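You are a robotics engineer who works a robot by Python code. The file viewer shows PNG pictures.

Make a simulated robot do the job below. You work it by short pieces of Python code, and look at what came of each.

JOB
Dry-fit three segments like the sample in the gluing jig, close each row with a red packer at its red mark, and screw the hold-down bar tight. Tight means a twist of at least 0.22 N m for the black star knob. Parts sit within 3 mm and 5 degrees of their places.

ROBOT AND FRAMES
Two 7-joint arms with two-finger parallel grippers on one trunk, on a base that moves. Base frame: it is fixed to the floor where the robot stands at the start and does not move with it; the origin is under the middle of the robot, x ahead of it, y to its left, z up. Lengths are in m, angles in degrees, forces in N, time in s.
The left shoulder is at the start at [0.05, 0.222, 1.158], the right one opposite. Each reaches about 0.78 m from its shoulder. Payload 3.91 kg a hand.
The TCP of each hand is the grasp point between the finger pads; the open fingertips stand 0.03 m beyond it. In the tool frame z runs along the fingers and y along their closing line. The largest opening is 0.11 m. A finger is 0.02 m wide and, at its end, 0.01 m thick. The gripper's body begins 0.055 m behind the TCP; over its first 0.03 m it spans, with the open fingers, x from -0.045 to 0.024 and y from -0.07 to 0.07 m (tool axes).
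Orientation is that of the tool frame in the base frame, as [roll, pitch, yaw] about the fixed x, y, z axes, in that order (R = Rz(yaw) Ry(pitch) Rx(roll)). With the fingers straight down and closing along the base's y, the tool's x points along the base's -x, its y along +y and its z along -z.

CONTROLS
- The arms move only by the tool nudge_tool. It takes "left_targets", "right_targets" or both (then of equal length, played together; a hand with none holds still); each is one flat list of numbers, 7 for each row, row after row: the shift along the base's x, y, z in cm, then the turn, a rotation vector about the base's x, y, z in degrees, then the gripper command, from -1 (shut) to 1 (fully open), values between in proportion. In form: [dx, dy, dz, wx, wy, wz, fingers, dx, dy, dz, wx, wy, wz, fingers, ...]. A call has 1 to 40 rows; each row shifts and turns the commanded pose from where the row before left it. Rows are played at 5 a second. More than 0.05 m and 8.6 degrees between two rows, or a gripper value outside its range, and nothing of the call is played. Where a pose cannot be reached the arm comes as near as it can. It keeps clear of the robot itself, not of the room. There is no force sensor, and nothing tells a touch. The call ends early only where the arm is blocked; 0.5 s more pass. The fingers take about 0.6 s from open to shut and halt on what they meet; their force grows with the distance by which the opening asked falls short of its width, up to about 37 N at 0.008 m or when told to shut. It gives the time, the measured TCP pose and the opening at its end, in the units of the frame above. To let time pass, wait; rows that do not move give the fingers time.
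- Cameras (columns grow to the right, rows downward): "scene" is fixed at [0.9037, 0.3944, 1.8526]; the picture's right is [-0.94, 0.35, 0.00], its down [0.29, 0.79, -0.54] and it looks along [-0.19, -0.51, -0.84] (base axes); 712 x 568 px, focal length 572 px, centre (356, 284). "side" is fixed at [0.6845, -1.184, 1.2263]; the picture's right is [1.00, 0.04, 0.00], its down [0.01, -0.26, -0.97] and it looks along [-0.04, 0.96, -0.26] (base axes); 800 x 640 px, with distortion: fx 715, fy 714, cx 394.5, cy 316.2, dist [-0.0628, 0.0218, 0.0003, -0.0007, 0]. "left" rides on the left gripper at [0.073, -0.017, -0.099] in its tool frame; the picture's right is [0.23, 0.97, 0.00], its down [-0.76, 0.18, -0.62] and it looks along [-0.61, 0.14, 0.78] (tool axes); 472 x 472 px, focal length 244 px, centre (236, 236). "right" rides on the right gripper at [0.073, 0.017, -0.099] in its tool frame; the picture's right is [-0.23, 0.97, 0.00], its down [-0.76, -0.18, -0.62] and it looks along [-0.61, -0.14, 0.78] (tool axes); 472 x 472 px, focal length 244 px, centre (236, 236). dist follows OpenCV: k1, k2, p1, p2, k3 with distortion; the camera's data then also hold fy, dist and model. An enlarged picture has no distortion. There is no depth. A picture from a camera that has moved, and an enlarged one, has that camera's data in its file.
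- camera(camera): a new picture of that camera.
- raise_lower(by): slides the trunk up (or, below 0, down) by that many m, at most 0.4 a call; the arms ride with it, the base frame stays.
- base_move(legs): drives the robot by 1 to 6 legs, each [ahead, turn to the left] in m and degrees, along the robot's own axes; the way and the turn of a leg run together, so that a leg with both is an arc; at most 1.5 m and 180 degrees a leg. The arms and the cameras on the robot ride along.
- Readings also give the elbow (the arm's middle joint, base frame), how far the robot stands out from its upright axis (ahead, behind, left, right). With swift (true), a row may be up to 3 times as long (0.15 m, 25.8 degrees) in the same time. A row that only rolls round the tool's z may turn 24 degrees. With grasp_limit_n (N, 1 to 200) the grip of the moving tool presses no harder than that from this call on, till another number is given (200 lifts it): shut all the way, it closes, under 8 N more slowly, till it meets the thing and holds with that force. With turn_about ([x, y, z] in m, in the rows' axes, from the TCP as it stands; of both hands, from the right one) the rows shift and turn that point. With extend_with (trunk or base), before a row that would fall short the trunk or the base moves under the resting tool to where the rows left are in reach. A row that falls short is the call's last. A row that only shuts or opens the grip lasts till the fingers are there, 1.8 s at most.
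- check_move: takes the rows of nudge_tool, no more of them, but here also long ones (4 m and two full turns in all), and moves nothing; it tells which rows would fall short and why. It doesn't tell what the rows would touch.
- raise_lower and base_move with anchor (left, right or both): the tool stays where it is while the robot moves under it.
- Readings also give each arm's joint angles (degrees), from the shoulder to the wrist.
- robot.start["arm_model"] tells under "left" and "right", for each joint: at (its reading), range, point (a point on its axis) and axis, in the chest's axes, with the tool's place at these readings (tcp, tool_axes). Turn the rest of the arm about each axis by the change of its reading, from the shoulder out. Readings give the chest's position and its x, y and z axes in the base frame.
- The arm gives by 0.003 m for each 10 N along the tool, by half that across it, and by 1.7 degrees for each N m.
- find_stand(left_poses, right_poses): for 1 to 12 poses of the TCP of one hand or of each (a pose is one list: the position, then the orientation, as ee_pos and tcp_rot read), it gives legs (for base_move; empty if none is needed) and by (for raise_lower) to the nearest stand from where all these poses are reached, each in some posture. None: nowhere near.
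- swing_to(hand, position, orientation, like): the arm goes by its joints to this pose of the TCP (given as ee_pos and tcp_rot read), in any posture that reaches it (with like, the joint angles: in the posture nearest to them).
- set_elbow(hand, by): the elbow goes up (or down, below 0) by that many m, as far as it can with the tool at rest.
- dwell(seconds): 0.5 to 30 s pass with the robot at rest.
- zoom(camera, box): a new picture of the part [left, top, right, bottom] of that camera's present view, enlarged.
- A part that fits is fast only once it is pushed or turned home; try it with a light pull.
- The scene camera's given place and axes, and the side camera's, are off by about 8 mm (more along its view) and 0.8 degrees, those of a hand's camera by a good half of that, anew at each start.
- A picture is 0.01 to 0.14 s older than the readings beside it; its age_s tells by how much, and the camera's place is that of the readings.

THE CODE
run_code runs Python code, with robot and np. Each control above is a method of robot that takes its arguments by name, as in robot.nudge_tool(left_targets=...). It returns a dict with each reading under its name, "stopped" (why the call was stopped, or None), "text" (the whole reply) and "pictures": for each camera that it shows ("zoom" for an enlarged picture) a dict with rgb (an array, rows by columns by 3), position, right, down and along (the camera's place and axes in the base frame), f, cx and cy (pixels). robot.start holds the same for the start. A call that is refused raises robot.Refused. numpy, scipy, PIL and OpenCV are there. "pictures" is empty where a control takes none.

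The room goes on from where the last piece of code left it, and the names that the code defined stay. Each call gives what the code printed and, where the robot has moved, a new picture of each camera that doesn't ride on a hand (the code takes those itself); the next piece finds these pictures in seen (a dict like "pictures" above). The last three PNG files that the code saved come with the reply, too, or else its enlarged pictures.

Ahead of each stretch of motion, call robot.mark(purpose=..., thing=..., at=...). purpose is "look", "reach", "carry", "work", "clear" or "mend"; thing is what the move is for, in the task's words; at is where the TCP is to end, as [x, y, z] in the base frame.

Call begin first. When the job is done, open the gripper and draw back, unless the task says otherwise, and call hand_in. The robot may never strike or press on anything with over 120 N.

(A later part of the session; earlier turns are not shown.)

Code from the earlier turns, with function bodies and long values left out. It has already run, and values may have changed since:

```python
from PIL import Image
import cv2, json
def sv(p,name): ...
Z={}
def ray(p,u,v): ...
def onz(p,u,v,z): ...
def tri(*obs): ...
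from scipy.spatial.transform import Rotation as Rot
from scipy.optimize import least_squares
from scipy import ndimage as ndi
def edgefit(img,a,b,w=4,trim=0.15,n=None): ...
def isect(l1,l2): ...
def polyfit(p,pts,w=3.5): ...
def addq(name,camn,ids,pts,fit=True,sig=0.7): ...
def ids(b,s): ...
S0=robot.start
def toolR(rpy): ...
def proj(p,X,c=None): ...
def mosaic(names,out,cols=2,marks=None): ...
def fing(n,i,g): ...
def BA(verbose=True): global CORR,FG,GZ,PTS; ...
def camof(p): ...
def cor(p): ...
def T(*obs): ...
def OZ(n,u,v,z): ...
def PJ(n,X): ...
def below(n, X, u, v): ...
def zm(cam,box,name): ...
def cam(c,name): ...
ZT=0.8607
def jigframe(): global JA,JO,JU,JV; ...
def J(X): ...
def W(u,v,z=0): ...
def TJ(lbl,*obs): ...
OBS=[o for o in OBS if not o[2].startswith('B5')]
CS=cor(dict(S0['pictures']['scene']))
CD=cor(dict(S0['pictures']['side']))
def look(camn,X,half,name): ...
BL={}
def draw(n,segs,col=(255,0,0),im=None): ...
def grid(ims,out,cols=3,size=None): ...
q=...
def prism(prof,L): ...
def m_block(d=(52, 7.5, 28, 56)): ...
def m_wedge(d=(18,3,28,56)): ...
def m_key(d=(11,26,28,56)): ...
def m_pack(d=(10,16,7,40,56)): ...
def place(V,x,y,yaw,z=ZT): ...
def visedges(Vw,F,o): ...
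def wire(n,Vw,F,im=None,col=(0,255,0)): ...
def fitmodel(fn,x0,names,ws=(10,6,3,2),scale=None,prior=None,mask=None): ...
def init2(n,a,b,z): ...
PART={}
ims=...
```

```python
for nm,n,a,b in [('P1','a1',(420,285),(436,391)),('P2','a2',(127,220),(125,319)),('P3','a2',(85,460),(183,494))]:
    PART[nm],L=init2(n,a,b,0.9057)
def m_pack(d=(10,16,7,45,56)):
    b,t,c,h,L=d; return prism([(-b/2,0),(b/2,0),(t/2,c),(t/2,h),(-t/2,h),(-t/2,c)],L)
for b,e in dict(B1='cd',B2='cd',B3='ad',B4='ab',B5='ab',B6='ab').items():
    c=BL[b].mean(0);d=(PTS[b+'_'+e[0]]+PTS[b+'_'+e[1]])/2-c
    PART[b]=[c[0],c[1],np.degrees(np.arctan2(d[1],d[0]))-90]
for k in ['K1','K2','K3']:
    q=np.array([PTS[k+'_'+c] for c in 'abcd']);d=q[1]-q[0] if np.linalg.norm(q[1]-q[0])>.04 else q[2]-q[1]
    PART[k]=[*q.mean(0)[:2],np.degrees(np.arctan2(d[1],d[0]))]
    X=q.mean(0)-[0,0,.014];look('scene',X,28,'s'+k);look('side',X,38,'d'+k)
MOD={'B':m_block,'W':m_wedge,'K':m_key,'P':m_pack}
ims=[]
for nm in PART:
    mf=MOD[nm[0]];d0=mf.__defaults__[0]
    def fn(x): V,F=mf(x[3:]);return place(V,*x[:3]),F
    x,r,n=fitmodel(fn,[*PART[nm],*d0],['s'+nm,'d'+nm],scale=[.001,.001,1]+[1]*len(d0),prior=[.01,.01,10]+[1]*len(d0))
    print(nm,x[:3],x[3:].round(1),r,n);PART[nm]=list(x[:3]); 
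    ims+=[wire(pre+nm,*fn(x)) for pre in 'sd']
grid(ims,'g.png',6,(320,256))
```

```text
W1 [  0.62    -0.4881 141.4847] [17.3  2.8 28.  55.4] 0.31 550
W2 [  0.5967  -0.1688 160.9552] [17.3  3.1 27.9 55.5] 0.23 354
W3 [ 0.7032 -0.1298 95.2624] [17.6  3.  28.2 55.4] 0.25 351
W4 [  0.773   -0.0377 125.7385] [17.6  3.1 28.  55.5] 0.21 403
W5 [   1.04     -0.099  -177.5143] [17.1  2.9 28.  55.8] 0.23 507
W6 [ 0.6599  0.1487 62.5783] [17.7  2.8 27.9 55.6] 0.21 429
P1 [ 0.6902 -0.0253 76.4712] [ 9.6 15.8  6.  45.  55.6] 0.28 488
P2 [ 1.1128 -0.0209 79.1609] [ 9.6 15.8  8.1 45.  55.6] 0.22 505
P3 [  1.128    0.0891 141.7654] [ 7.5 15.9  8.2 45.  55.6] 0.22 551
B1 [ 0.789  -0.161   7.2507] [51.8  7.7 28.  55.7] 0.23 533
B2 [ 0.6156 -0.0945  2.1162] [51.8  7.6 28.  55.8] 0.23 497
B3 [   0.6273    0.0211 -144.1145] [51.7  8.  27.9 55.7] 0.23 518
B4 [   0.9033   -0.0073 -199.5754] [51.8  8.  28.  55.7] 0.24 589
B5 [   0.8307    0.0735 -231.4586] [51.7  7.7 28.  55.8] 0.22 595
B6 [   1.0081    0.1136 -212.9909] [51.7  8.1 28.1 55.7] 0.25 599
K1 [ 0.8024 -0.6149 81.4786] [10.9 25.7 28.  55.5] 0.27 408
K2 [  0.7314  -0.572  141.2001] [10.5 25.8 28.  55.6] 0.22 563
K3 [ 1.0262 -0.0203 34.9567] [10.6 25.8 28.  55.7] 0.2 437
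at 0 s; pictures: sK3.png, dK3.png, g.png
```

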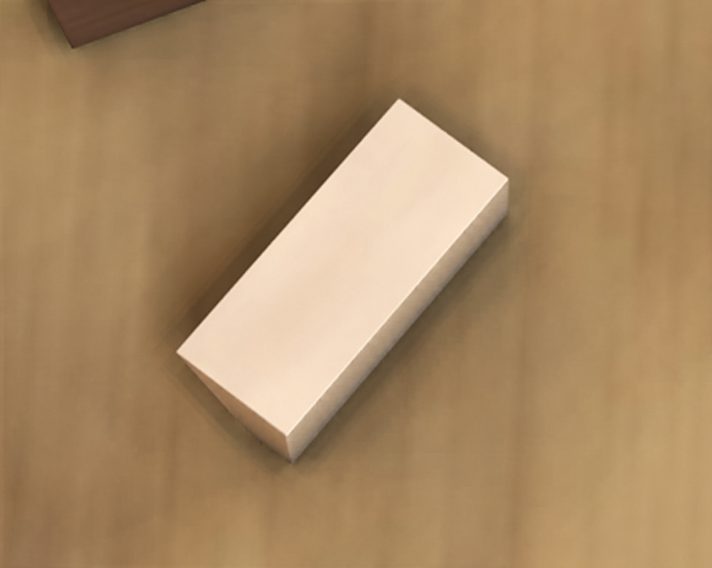

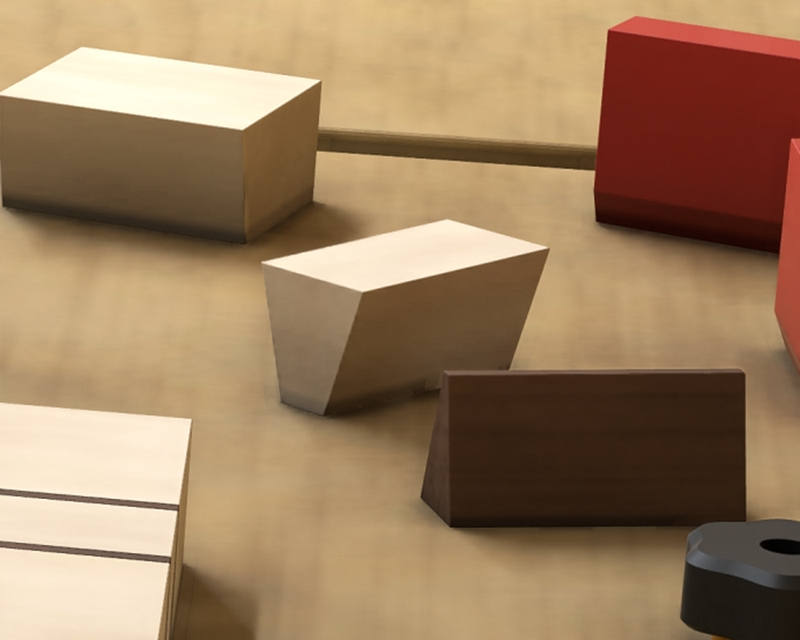

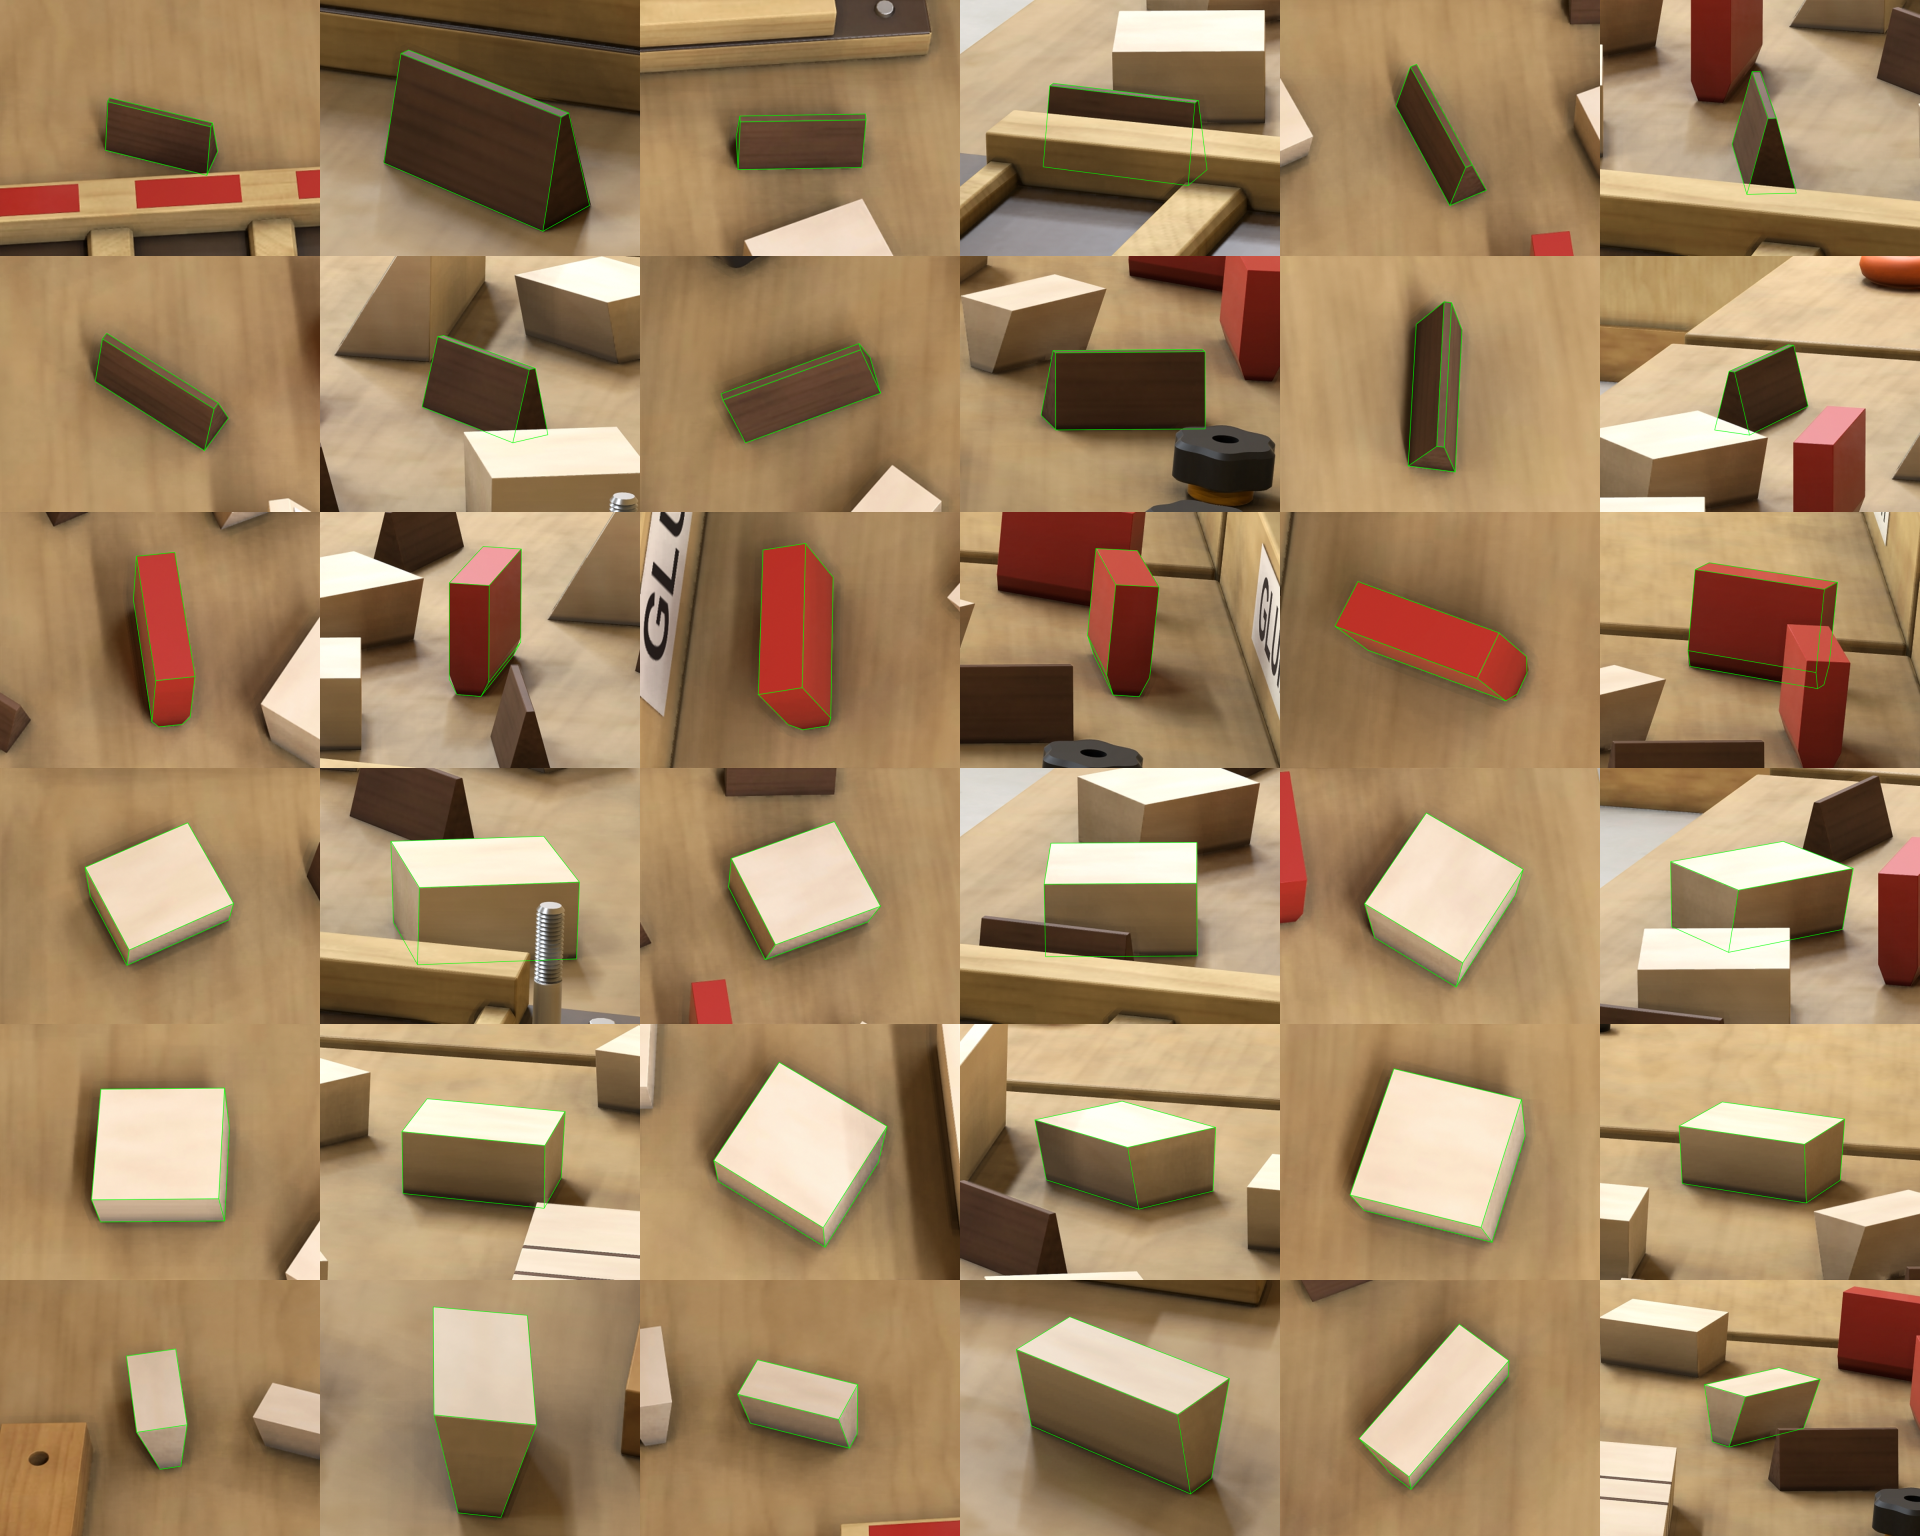

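```python
look('scene',OZ('a5',236,300,0.88),22,'sN1');look('scene',OZ('a5',199,455,0.88),22,'sN2')
zm('side',[645,350,705,405],'dN')
zm('scene',[150,150,290,290],'sBar')
mosaic(['sN1','sN2','dN','sBar'],'m.png')
```

```text
at 0 s; pictures: dN.png, sBar.png, m.png
```

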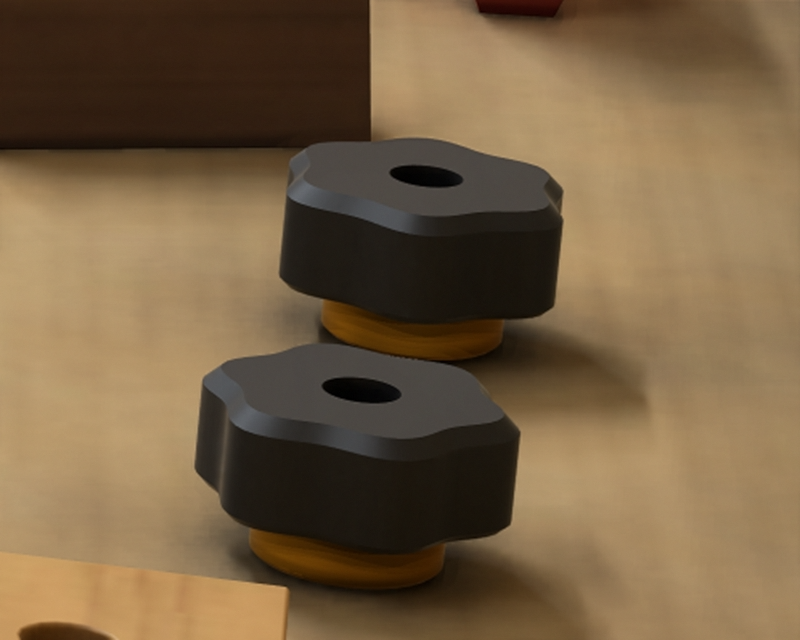

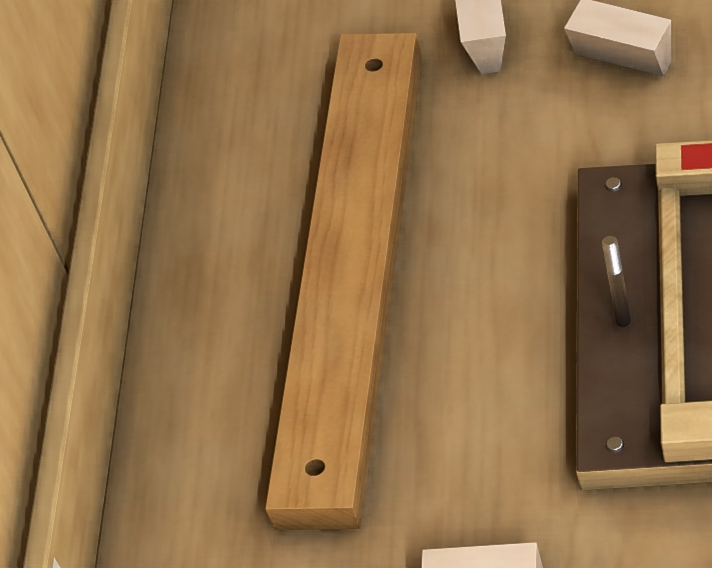

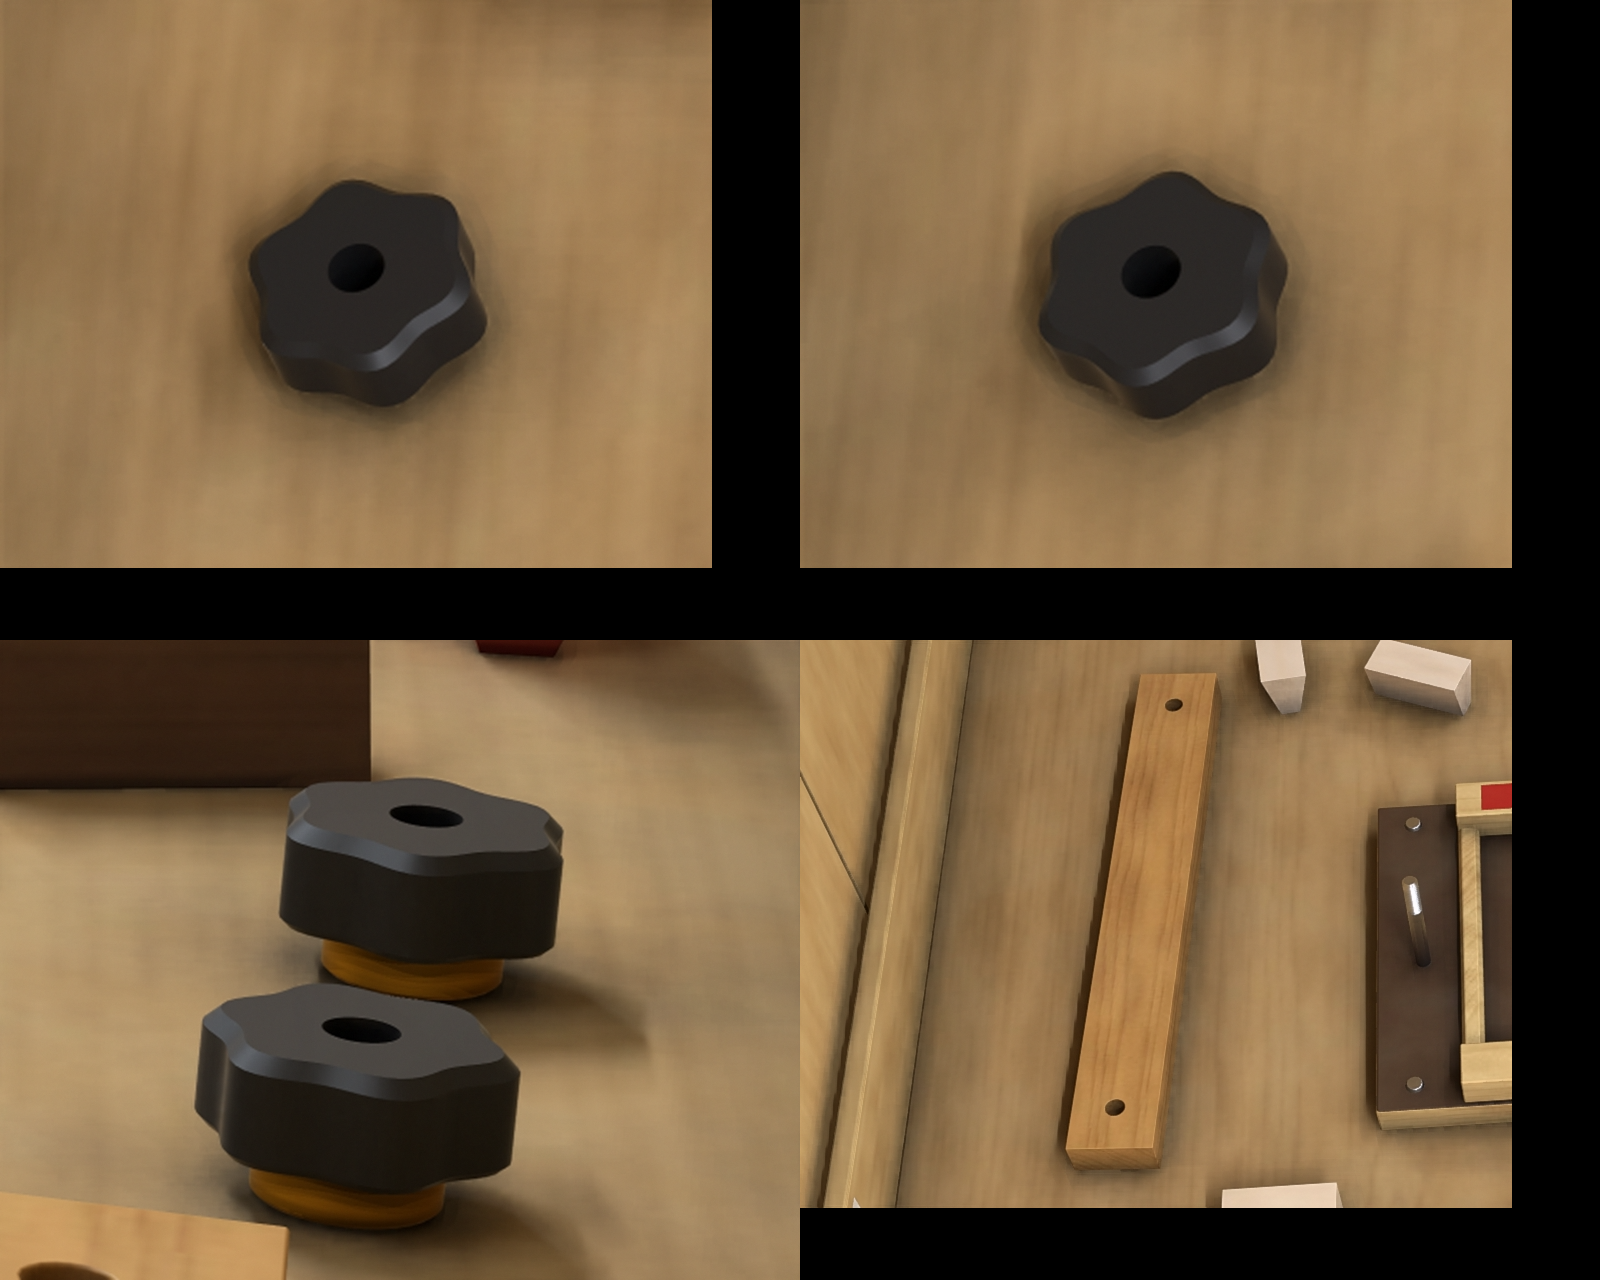

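```python
N1,e=T(('sN1',356,268),('dN',361,390));print('N1',N1,J(N1),e)
N2,e=T(('sN2',351,272),('dN',426,176));print('N2',N2,J(N2),e)
p=cor('dN');d=(N1-p['position'])@p['along'];print('mm/px',d/p['f']*1000,'outer',(520-196)*d/p['f']*1000,'collar',(444-250)*d/p['f']*1000,'hole',80*d/p['f']*1000)
for n,c,pts in[('sN1',N1,[(352,180),(450,198),(469,292),(383,367),(268,348),(250,265)]),('sN2',N2,[(372,171),(462,218),(447,335),(342,385),(241,327),(258,228)])]:
    q=np.array([OZ(n,u,v,c[2]-.002)-c for u,v in pts]);print(np.hypot(q[:,0],q[:,1])*1000,np.degrees(np.arctan2(q[:,1],q[:,0]))%60)
H1,e=T(('sBar',374,65),('b4',610,302));print(H1,J(H1),e)
H2,e=T(('sBar',315,467),('z3',717,584));print(H2,J(H2),e,np.linalg.norm(H1-H2))
def m_box(d):
    L,w,h=d; return prism([(-w/2,0),(w/2,0),(w/2,h),(-w/2,h)],L)
zm('side',[540,385,740,560],'dBar')
def fn(x): V,F=m_box(x[3:]);return place(V,*x[:3]),F
d=H2-H1
x,r,n=fitmodel(fn,[*(H1+H2)[:2]/2,np.degrees(np.arctan2(d[1],d[0])),330,40,16],['sBar','dBar'],scale=[.001,.001,1,1,1,1]);print(x,r,n);BAR=x
for nm,v in PART.items(): print(nm,J([*v[:2],ZT])[:2],round((v[2]-np.degrees(JA)+180)%360-180,1))
print('bar',J([*x[:2],ZT]),x[2]-np.degrees(JA))
Z['S0']=dict(S0['pictures']['scene']);Z['D0']=dict(S0['pictures']['side'])
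print('table',[J(OZ('S0',u,v,ZT)) for u,v in[(414,57),(501,508),(125,533),(187,69)]])
print('sign',[J(OZ('a3',u,v,ZT)) for u,v in[(345,451),(437,440),(394,145)]],J(T(('a3',346,416),('b1',587,55))[0]),J(T(('a3',307,106),('b1',528,128))[0]))
print('rail',J(T(('S0',103,530),('D0',716,291))[0]))
print('sample',[J(PTS['S_'+c]) for c in 'abcd'])
print('hole size', np.linalg.norm(OZ('b4',592,301,H1[2])-OZ('b4',628,303,H1[2])), 'stud',np.linalg.norm(OZ('j2',494,331,0.8787)-OZ('j2',526,333,0.8787)))
```

```text
N1 [ 1.0163 -0.2574  0.8818] [329.2 179.1  21.1] [0.0, 0.0]
N2 [ 1.0494 -0.1798  0.8818] [339.9 262.7  21.1] [0.0, 0.0]
mm/px 0.11760489623037719 outer 38.10398637864221 collar 22.815349868693175 hole 9.408391698430176
[17.6215 18.3506 17.8096 17.6863 17.7889 17.3416] [22.5317 29.0784 29.7197 30.7359 27.5105 34.1205]
[17.9451 17.5903 17.9861 17.6287 17.4556 17.8938] [10.9982 14.6321  8.3612 13.5671  7.4702 12.0426]
[ 0.8698 -0.5968  0.8806] [ 280.5 -187.4   19.9] [0.0002, 0.0002]
[ 0.9605 -0.3332  0.8807] [296.   90.9  20. ] [0.0001, 0.0001] 0.2787873413358481
[  0.9153  -0.465   71.0354 328.4291  43.6979  19.7692] 0.19 552
W1 [  10.5 -150.8] 157.3
W2 [-98.8 150.2] 176.7
W3 [ -6.8 216.7] 111.0
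W4 [ 35.3 324.3] 141.5
W5 [308.8 337.9] -161.7
W6 [-124.3  473. ] 78.4
P1 [-47.8 313.7] 92.3
P2 [357.7 432.9] 94.9
P3 [342.4 542.8] 157.5
B1 [ 84.2 210. ] 23.0
B2 [-100.7  226.8] 17.9
B3 [-120.9  341.3] -128.3
B4 [152.4 389. ] 176.2
B5 [ 60.6 447. ] 144.3
B6 [220.3 533.8] 162.8
K1 [ 220.6 -223.2] 97.3
K2 [ 140.5 -201.1] 157.0
K3 [274.2 409.9] 50.7
bar [288.4 -48.2   0. ] 86.81666942544402
table [array([-214.9, -577.3,   -0. ]), array([-206.3,  600.2,    0. ]), array([403.2, 593. ,   0. ]), array([ 403.3, -575.2,    0. ])]
sign [array([ -8.7, 530.7,   0. ]), array([-48.5, 529.1,   0. ]), array([-44.2, 394.8,   0. ])] [ -7.6 531.1  56.9] [ -3.  396.1  57. ]
rail [417.3 597.5  61.5]
sample [array([238.1, 150.1,  28. ]), array([182.4, 150. ,  28. ]), array([182.4, 286.1,  28. ]), array([238.1, 286.1,  28. ])]
hole size 0.010410180495096809 stud 0.007751014593525754
at 0 s; pictures: dBar.png
```

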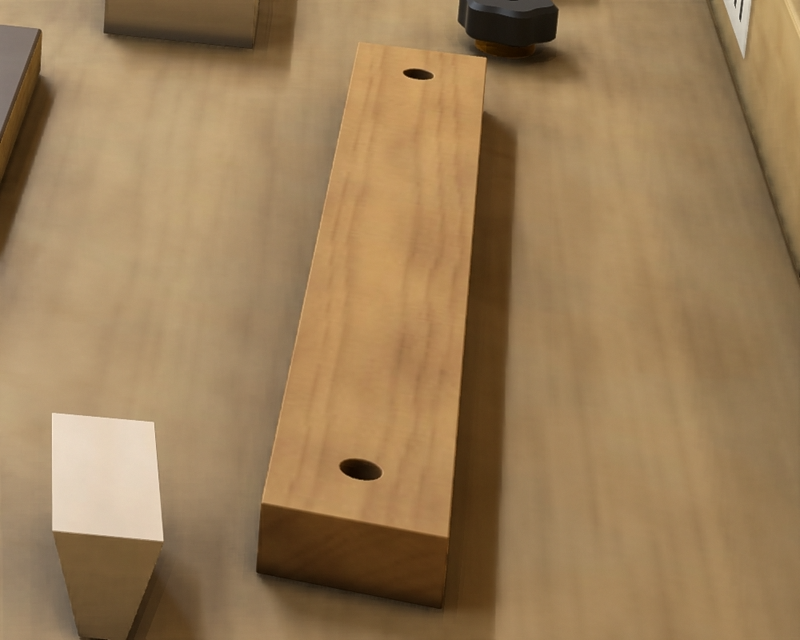

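```python
def Rdown(yaw,tilt=0,tdir=0):
    # yaw: 0 = start orientation (closing along base y, camera toward -x); tilt: fingers lean toward heading tdir
    R=Rot.from_euler('z',yaw,degrees=True)*Rot.from_matrix(np.diag([-1.,1,-1]))
    ax=np.array([np.sin(np.radians(tdir)),-np.cos(np.radians(tdir)),0])
    return (Rot.from_rotvec(ax*np.radians(tilt))*R).as_matrix()
def rpy(R): return Rot.from_matrix(R).as_euler('xyz',degrees=True).tolist()
JD=np.degrees(JA)
print(Rdown(0,30,0)[:,2])
for lbl,X,yaw,t in [('P2',W(358,433,50),0,0),('P2',W(358,433,50),0,20),('P2',W(358,433,50),0,40),('B4',W(152,389,40),90,0),('T2',W(140,8,100),0,0),('N1',W(329,179,35),0,0),('N1',W(329,179,35),0,30)]:
    for h in('left','right'):
        try:
            r=robot.find_stand(**{h+'_poses':[[*X,*rpy(Rdown(yaw+JD,t,JD))]]}); print(lbl,t,h,r['text'])
        except Exception as e: print(lbl,e)
print('wheels',[OZ('S0',u,v,.08) for u,v in[(556,352),(620,446)]])
zm('scene',[470,180,712,480],'rb');zm('side',[0,240,400,600],'rb2')
```

```text
[ 0.5    0.    -0.866]
P2 0 left legs: None
by: None
P2 0 right legs: None
by: None
P2 20 left legs: [[0.0, -14.0], [0.3092, 0.0], [0.0, -46.0]]
by: 0.0
P2 20 right legs: [[0.0, 14.0], [0.3092, 0.0], [0.0, 46.0]]
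by: 0.0
P2 40 left legs: [[0.0, -11.3], [0.3824, 0.0], [0.0, -18.7]]
by: -0.2
P2 40 right legs: [[0.0, 14.0], [0.3092, 0.0], [0.0, 46.0]]
by: -0.1
B4 0 left legs: [[0.0, -11.3], [0.3824, 0.0], [0.0, -3.7]]
by: 0.0
B4 0 right legs: [[0.0, 14.0], [0.3092, 0.0], [0.0, 16.0]]
by: 0.0
T2 0 left legs: [[0.0, -45.0], [0.4243, 0.0], [0.0, 30.0]]
by: 0.0
T2 0 right legs: [[0.3, 0.0]]
by: 0.0
N1 0 left legs: [[0.0, -14.0], [0.3092, 0.0], [0.0, -76.0]]
by: 0.0
N1 0 right legs: [[0.0, -14.0], [0.3092, 0.0], [0.0, 74.0]]
by: 0.0
N1 30 left legs: [[0.0, -14.0], [0.3092, 0.0], [0.0, -46.0]]
by: -0.1
N1 30 right legs: [[0.0, -14.0], [0.3092, 0.0], [0.0, 44.0]]
by: -0.1
wheels [array([-0.0231, -0.1743,  0.08  ]), array([-0.0423,  0.1749,  0.08  ])]
at 0 s; pictures: scene, side, rb.png, rb2.png
```

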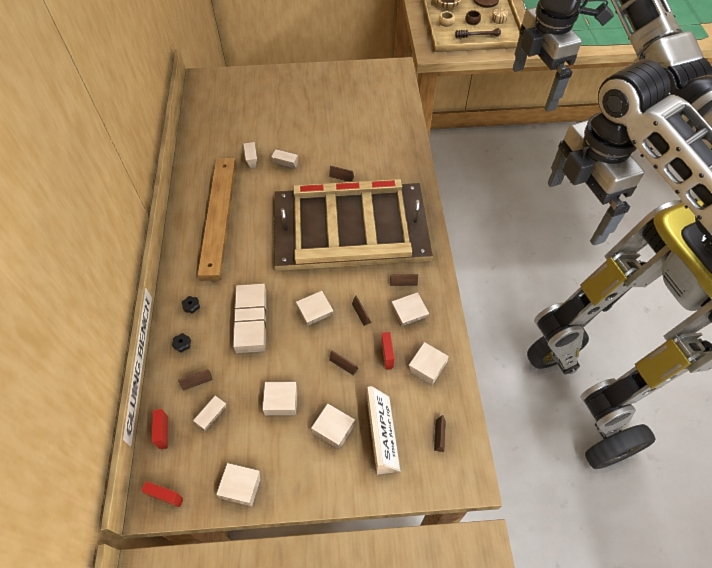

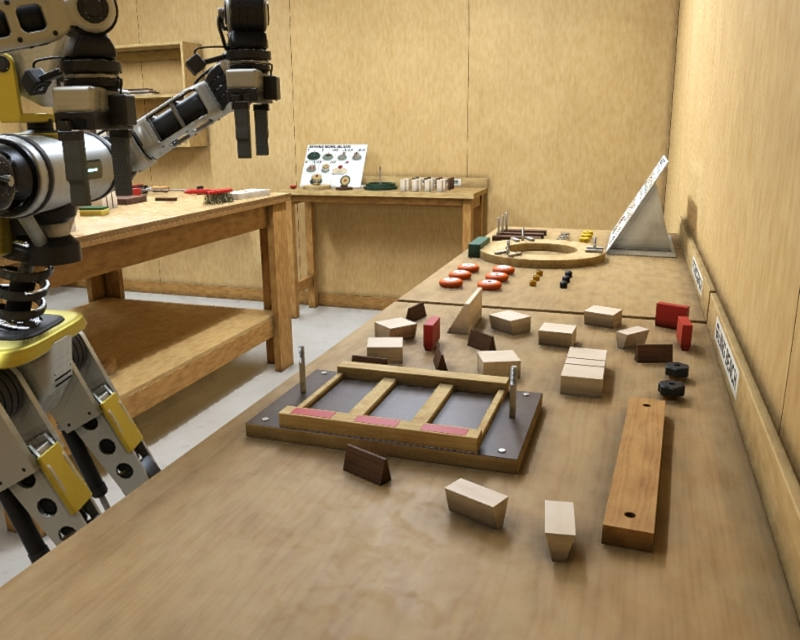

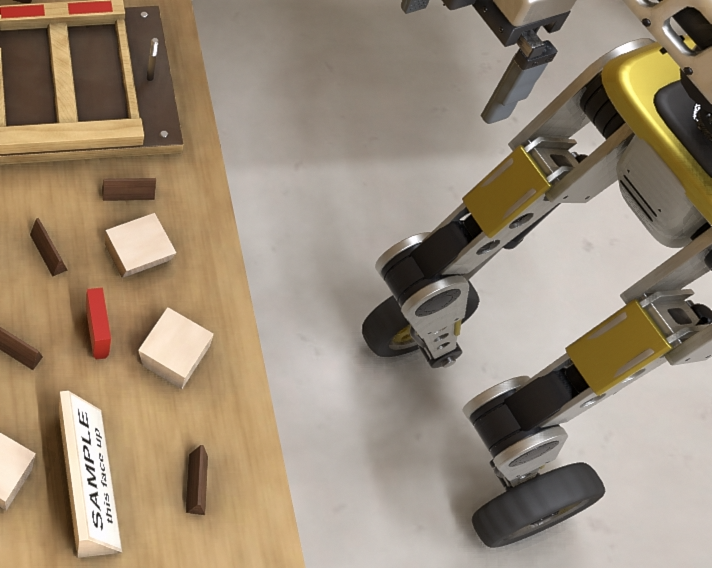

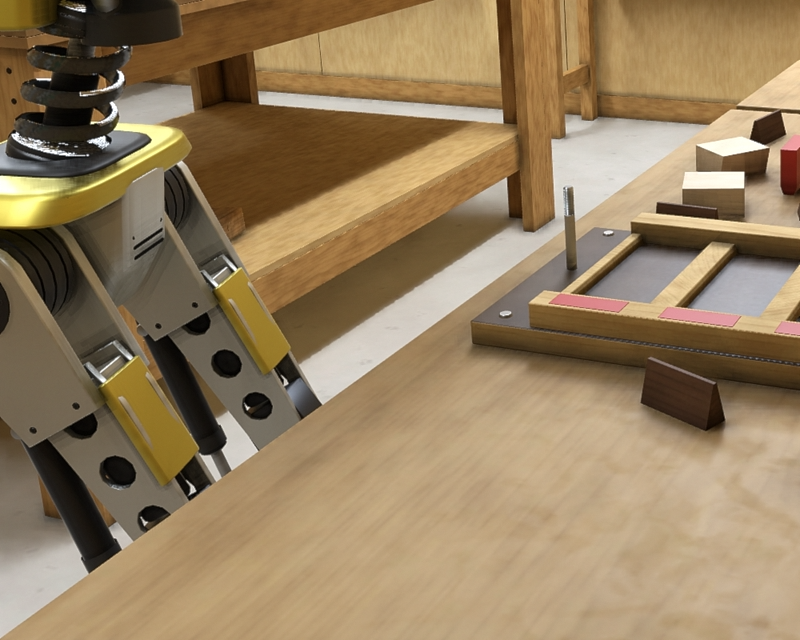

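```python
def OY(n,u,v,y):
    o,d=ray(cor(n),u,v); return o+d*(y-o[1])/d[1]
print('spring base',OY('rb2',62,150,0))
print('R pad corners',T(('rb',521,147),('rb2',100,385)),T(('rb',549,186),('rb2',140,357)),T(('rb',465,205),('rb2',168,484)),T(('rb',494,241),('rb2',199,450)))
print('L pad corners',T(('rb',640,302),('rb2',214,290)),T(('rb',671,347),('rb2',243,268)),T(('rb',568,350),('rb2',264,374)),T(('rb',598,394),('rb2',290,346)))
print('hip',T(('rb',606,72),('rb2',25,208)))
for y in(.12,.14,.16):print(y,OY('rb2',191,147,y),OY('rb2',186,165,y),OY('rb2',232,248,y))
zm('right',[330,90,472,232],'Rleg');zm('right',[0,40,200,240],'Rleg2');zm('side',[0,150,160,400],'torso')
```

```text
spring base [-0.0552  0.      0.8877]
R pad corners (array([ 0.0425, -0.1511,  0.7014]), [0.0009, 0.0009]) (array([ 0.0455, -0.0868,  0.7007]), [0.001, 0.001]) (array([ 0.0901, -0.1449,  0.5952]), [0.0003, 0.0003]) (array([ 0.0884, -0.081 ,  0.5967]), [0.002, 0.002])
L pad corners (array([0.0389, 0.0892, 0.6995]), [0.001, 0.001]) (array([0.0448, 0.1508, 0.7025]), [0.0019, 0.0019]) (array([0.0872, 0.0868, 0.5976]), [0.0002, 0.0002]) (array([0.0919, 0.1505, 0.6033]), [0.0005, 0.0005])
hip (array([-0.0026, -0.1371,  0.8638]), [0.0113, 0.0113])
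0.12 [0.0179 0.12   0.8576] [0.0096 0.12   0.8366] [0.0507 0.12   0.7383]
0.14 [0.0076 0.14   0.8519] [-0.0009  0.14    0.8306] [0.0409 0.14   0.7308]
0.16 [-0.0027  0.16    0.8463] [-0.0113  0.16    0.8247] [0.0311 0.16   0.7233]
at 0 s; pictures: Rleg.png, Rleg2.png, torso.png
```

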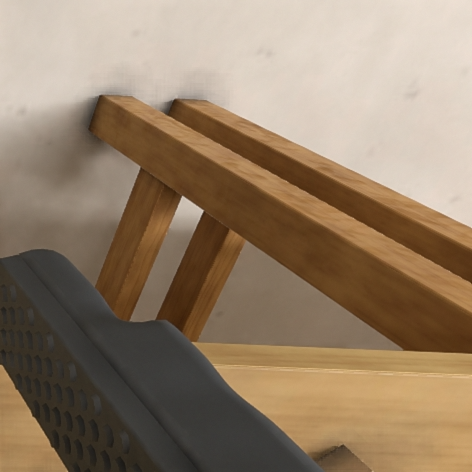

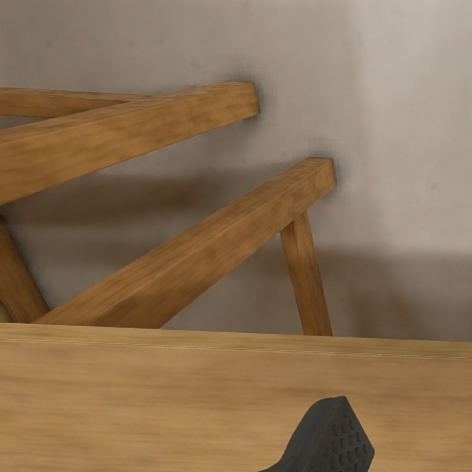

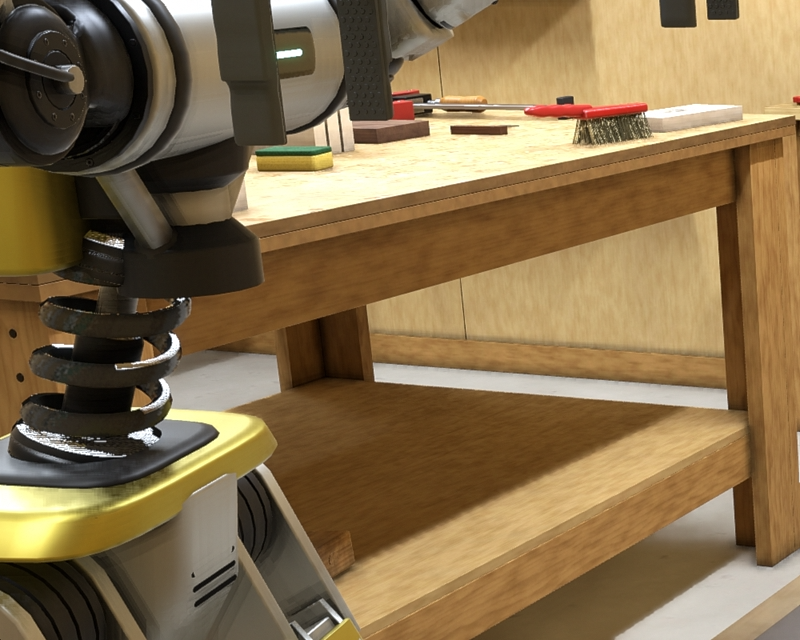

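```python
AM=robot.start['arm_model']
def rotv(a,t):
    K=np.array([[0,-a[2],a[1]],[a[2],0,-a[0]],[-a[1],a[0],0]]);return np.eye(3)+np.sin(t)*K+(1-np.cos(t))*K@K
KM={h:dict(at=np.array(AM[h]['at']),rng=np.array(AM[h]['range']),pt=np.array(AM[h]['point']),ax=np.array(AM[h]['axis'])/np.linalg.norm(AM[h]['axis'],axis=1)[:,None],tcp=np.array(AM[h]['tcp']),R=np.array(AM[h]['tool_axes']).T) for h in AM}
def fk(h,q):
    m=KM[h];R=np.eye(3);t=np.zeros(3);P=[];A=[]
    for i in range(7):
        P.append(R@m['pt'][i]+t);A.append(R@m['ax'][i]);Ri=rotv(m['ax'][i],np.radians(q[i]-m['at'][i]))
        t=t+R@(m['pt'][i]-Ri@m['pt'][i]);R=R@Ri
    return R@m['tcp']+t,R@m['R'],np.array(P),np.array(A)
def ik(h,p,R,q0,n=60,pull=0.0):
    m=KM[h];q=np.array(q0,float);lo,hi=m['rng'].T;mid=(lo+hi)/2;half=(hi-lo)/2
    for k in range(n):
        x,Rx,P,A=fk(h,q);e=np.r_[p-x,0.25*Rot.from_matrix(R@Rx.T).as_rotvec()]
        Jm=np.r_[np.cross(A,x-P).T,0.25*A.T];Ji=Jm.T@np.linalg.inv(Jm@Jm.T+1e-4*np.eye(6))
        dq=np.degrees(Ji@e)
        if pull and k<n-8:
            g=-((q-mid)/half)**5*pull; dq+=(np.eye(7)-Ji@Jm)@g
        elif np.linalg.norm(e)<2e-5: break
        q=np.clip(q+dq*min(1,20/max(np.abs(dq).max(),1e-9)),lo,hi)
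    return q,np.linalg.norm(e)
def tochest(stand,X,R):
    ur,vr,th,zc=stand;o=W(ur,vr);o[2]=zc;Rc=rotv([0,0,1],np.radians(JD+th));return Rc.T@(X-o),Rc.T@R
QN={'left':np.array([40,45,-45,80,0,60,0.]),'right':np.array([40,45,45,80,0,60,0.])}
for h in QN:
    for q in([0,0,0,2,0,0,0],[0,0,0,90,0,0,0],[0,45,0,90,0,0,0],[45,0,0,90,0,0,0],[0,0,45,90,0,0,0]):
        x,R,P,A=fk(h,q);print(h,q,x.round(2),P[3].round(2),R[:,0].round(2),R[:,2].round(2))
print(np.linalg.norm(fk('left',[0,0,0,2,0,0,0])[2][5]-KM['left']['pt'][1]),np.linalg.norm(fk('left',[0,0,0,144,0,0,0])[2][5]-KM['left']['pt'][1]))
```

```text
left [0, 0, 0, 2, 0, 0, 0] [ 0.07  0.22 -0.78] [ 0.07  0.22 -0.3 ] [-1.   -0.   -0.03] [ 0.03  0.   -1.  ]
left [0, 0, 0, 90, 0, 0, 0] [ 0.55  0.22 -0.32] [ 0.07  0.22 -0.3 ] [-0. -0. -1.] [ 1. -0. -0.]
left [0, 45, 0, 90, 0, 0, 0] [ 0.55  0.45 -0.22] [ 0.07  0.43 -0.21] [ 0.    0.71 -0.71] [ 1. -0. -0.]
left [45, 0, 0, 90, 0, 0, 0] [0.63 0.22 0.13] [ 0.27  0.22 -0.2 ] [ 0.71 -0.   -0.71] [ 0.71 -0.    0.71]
left [0, 0, 45, 90, 0, 0, 0] [ 0.4   0.57 -0.32] [ 0.06  0.24 -0.3 ] [ 0.  0. -1.] [0.71 0.71 0.  ]
right [0, 0, 0, 2, 0, 0, 0] [ 0.07 -0.22 -0.78] [ 0.07 -0.22 -0.3 ] [-1.   -0.   -0.03] [ 0.03  0.   -1.  ]
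right [0, 0, 0, 90, 0, 0, 0] [ 0.55 -0.22 -0.32] [ 0.07 -0.22 -0.3 ] [-0. -0. -1.] [ 1.  0. -0.]
right [0, 45, 0, 90, 0, 0, 0] [ 0.55 -0.45 -0.22] [ 0.07 -0.43 -0.21] [-0.   -0.71 -0.71] [ 1.  0. -0.]
right [45, 0, 0, 90, 0, 0, 0] [ 0.63 -0.22  0.13] [ 0.27 -0.22 -0.2 ] [ 0.71 -0.   -0.71] [0.71 0.   0.71]
right [0, 0, 45, 90, 0, 0, 0] [ 0.4  -0.57 -0.32] [ 0.06 -0.24 -0.3 ] [-0. -0. -1.] [ 0.71 -0.71 -0.  ]
0.5863034516574815 0.2191499595500066
at 0 s; pictures: none, as the robot has not moved
```

```python
ST=dict(S0)
def pose(h,r=None):
    r=r or ST; return np.array(r[h+'_ee_pos']),toolR(r[h+'_tcp_rot'])
def Rj(phi,tilt=0):
    # phi: heading of tool +x (camera side) in jig frame; tilt>0: fingers lean toward the camera side
    return Rdown(JD+phi-180,tilt,JD+phi)
def longrows(p,R,targets,g=1):
    rows=[]
    for p2,R2 in targets:
        rows+=[*(100*(p2-p)),*np.degrees(Rot.from_matrix(R2@R.T).as_rotvec()),g];p,R=p2,R2
    return [float(x) for x in rows]
p,R=pose('left')
for x,y,z,phi in [(0.28,-0.05,0.92,-90),(0.24,-0.05,0.92,-90),(0.21,-0.12,0.94,-90),(0.18,-0.12,0.94,-90),(0.3,0.27,0.905,-60),(0.62,0.15,0.905,0)]:
    R2=Rdown(phi-180)
    r=robot.check_move(left_targets=longrows(p,R,[(np.array([0.35,0.1,1.05]),Rdown(90)),(np.array([x,y,z+.06]),R2),(np.array([x,y,z]),R2)]))
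    print(x,y,z,r['text'])
print(r.keys())
```

```text
0.28 -0.05 0.92 every row is in reach
0.24 -0.05 0.92 every row is in reach
0.21 -0.12 0.94 every row is in reach
0.18 -0.12 0.94 every row is in reach
0.3 0.27 0.905 every row is in reach
0.62 0.15 0.905 every row is in reach
dict_keys(['stopped', 'text', 'every row is in reach', 'pictures'])
at 0 s; pictures: scene, side
```

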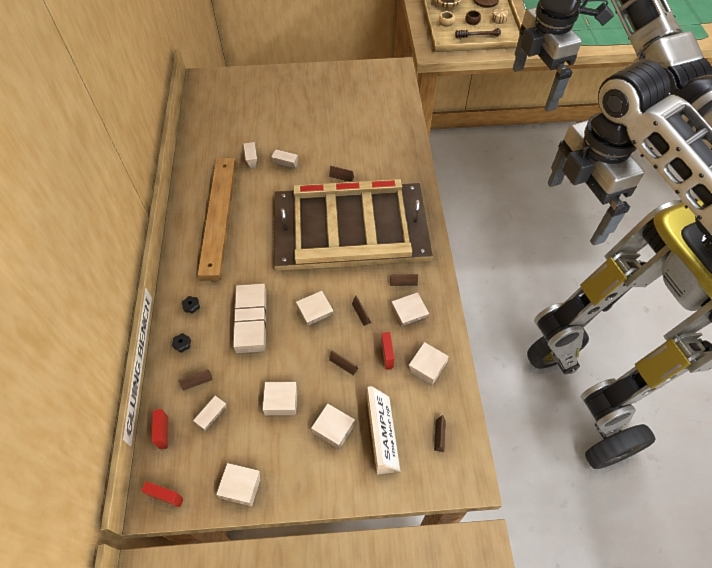

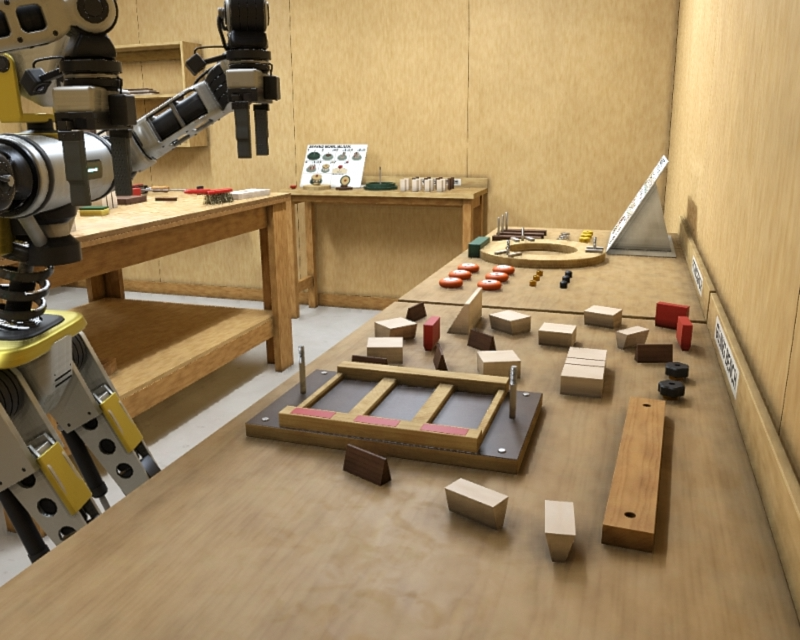

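```python
for x,y,z,phi in [(0.15,-0.05,0.94,-90),(0.12,-0.05,0.94,-90),(0.08,-0.05,0.94,-90),(0.25,0.27,0.905,-60),(0.66,0.22,0.905,0),(0.68,0.22,0.905,0)]:
    R2=Rdown(phi-180)
    r=robot.check_move(left_targets=longrows(p,R,[(np.array([0.35,0.1,1.05]),Rdown(90)),(np.array([x,y,z+.06]),R2),(np.array([x,y,z]),R2)]))
    print(x,y,z,r['text'])
try: print(robot.check_move(left_targets=[0,0,-0.01,0,0,24,1]*3)['text'])
except Exception as e: print(e)
def wristd(stand,h,X,R):
    x,Rc=tochest(stand,X,R); w=x-0.19*Rc[:,2]; return np.linalg.norm(w-KM[h]['pt'][1]),w
for stand in [(-420,80,-5,1.158),(-400,80,-5,1.158),(-290,70,-5,1.158),(-300,70,-8,1.158)]:
    print(stand)
    for nm,X in [(k,np.array([*v[:2],0.903])) for k,v in PART.items()]+[('N1',N1*[1,1,0]+[0,0,.9]),('N2',N2*[1,1,0]+[0,0,.9]),('bar',np.r_[BAR[:2],.9]),('T1',W(-140,8,105)),('T2',W(140,8,105)),('r1',W(-80,-69,80)),('r3',W(80,-69,80))]:
        print(nm,[int(1000*wristd(stand,h,X,Rj(0))[0]) for h in('left','right')],int(1000*tochest(stand,X,np.eye(3))[0][0]),end='; ')
    print()
```

```text
0.15 -0.05 0.94 left hand would fall short: row 2, 3 (row 2: the arm would meet the robot's body; short by 0.018 m and 0.0 degrees; no clear posture reaches the last pose from here; it does with the base -0.1 m ahead and 0.0 to the left; with extend_with the robot looks for a place from which the rows are in reach)
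0.12 -0.05 0.94 left hand would fall short: row 2, 3 (row 2: the arm would meet the robot's body; short by 0.055 m and 0.0 degrees; no clear posture reaches the last pose from here; it does with the base -0.1 m ahead and 0.0 to the left; with extend_with the robot looks for a place from which the rows are in reach)
0.08 -0.05 0.94 left hand would fall short: row 2, 3 (row 2: the arm would meet the robot's body; short by 0.099 m and 0.0 degrees; no clear posture reaches the last pose from here; it does with the base -0.1 m ahead and 0.0 to the left; with extend_with the robot looks for a place from which the rows are in reach)
0.25 0.27 0.905 left hand would fall short: row 2, 3 (row 2: joint 4 at its end (1 is at the shoulder); short by 0.032 m and 4.0 degrees; the last pose is in reach with the trunk moved by 0.05 m; with extend_with the robot looks for a place from which the rows are in reach)
0.66 0.22 0.905 left hand would fall short: row 2, 3 (row 2: the arm is stretched; short by 0.026 m and 7.0 degrees; no clear posture reaches the last pose from here; it does with the base 0.1 m ahead and 0.0 to the left; it does with the tool turned by [0.0, -30.0, 0.0] degrees about the base axes; with extend_with the robot looks for a place from which the rows are in reach)
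0.68 0.22 0.905 left hand would fall short: row 2, 3 (row 2: the arm is stretched; short by 0.048 m and 12.0 degrees; no clear posture reaches the last pose from here; it does with the base 0.1 m ahead and 0.0 to the left; it does with the tool turned by [0.0, -30.0, 0.0] degrees about the base axes; with extend_with the robot looks for a place from which the rows are in reach)
every row is in reach
(-420, 80, -5, 1.158)
W1 [579, 405] 448; W2 [298, 419] 313; W3 [359, 531] 399; W4 [392, 636] 432; W5 [664, 851] 703; W6 [294, 676] 260; P1 [310, 576] 350; P2 [724, 947] 743; P3 [738, 1006] 719; B1 [448, 595] 490; B2 [267, 475] 305; B3 [242, 559] 275; B4 [515, 764] 543; B5 [442, 747] 446; B6 [621, 915] 598; K1 [775, 618] 664; K2 [702, 536] 582; K3 [638, 868] 662; N1 [693, 791] 737; N2 [694, 838] 741; bar [729, 688] 716; T1 [357, 293] 285; T2 [569, 551] 564; r1 [456, 320] 351; r3 [565, 476] 511; 
(-400, 80, -5, 1.158)
W1 [566, 385] 429; W2 [282, 406] 293; W3 [340, 516] 379; W4 [372, 623] 412; W5 [644, 835] 683; W6 [279, 668] 240; P1 [290, 564] 330; P2 [704, 931] 724; P3 [719, 992] 699; B1 [429, 580] 471; B2 [249, 463] 285; B3 [224, 550] 255; B4 [496, 750] 523; B5 [424, 735] 426; B6 [603, 902] 578; K1 [760, 598] 644; K2 [688, 517] 562; K3 [618, 852] 642; N1 [673, 773] 717; N2 [675, 821] 721; bar [712, 668] 696; T1 [346, 276] 265; T2 [552, 532] 544; r1 [444, 300] 331; r3 [550, 456] 491; 
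(-290, 70, -5, 1.158)
W1 [499, 277] 318; W2 [194, 351] 183; W3 [234, 454] 269; W4 [266, 567] 301; W5 [536, 755] 573; W6 [219, 646] 129; P1 [186, 519] 220; P2 [600, 855] 613; P3 [621, 924] 588; B1 [321, 506] 360; B2 [149, 419] 174; B3 [130, 520] 144; B4 [392, 686] 412; B5 [330, 685] 316; B6 [509, 842] 467; K1 [677, 489] 534; K2 [610, 407] 452; K3 [514, 780] 532; N1 [564, 680] 607; N2 [565, 734] 610; bar [613, 562] 586; T1 [290, 202] 154; T2 [456, 431] 433; r1 [383, 201] 221; r3 [466, 351] 380; 
(-300, 70, -8, 1.158)
W1 [495, 299] 338; W2 [190, 363] 188; W3 [232, 468] 269; W4 [266, 579] 296; W5 [535, 773] 565; W6 [222, 652] 117; P1 [186, 529] 215; P2 [599, 872] 600; P3 [622, 939] 570; B1 [319, 522] 361; B2 [146, 429] 175; B3 [131, 527] 139; B4 [392, 700] 403; B5 [331, 697] 304; B6 [510, 856] 450; K1 [673, 510] 556; K2 [606, 429] 473; K3 [513, 796] 521; N1 [562, 700] 607; N2 [563, 752] 606; bar [610, 584] 599; T1 [286, 217] 167; T2 [452, 452] 444; r1 [379, 221] 237; r3 [463, 372] 395;
at 0 s; pictures: scene, side
```

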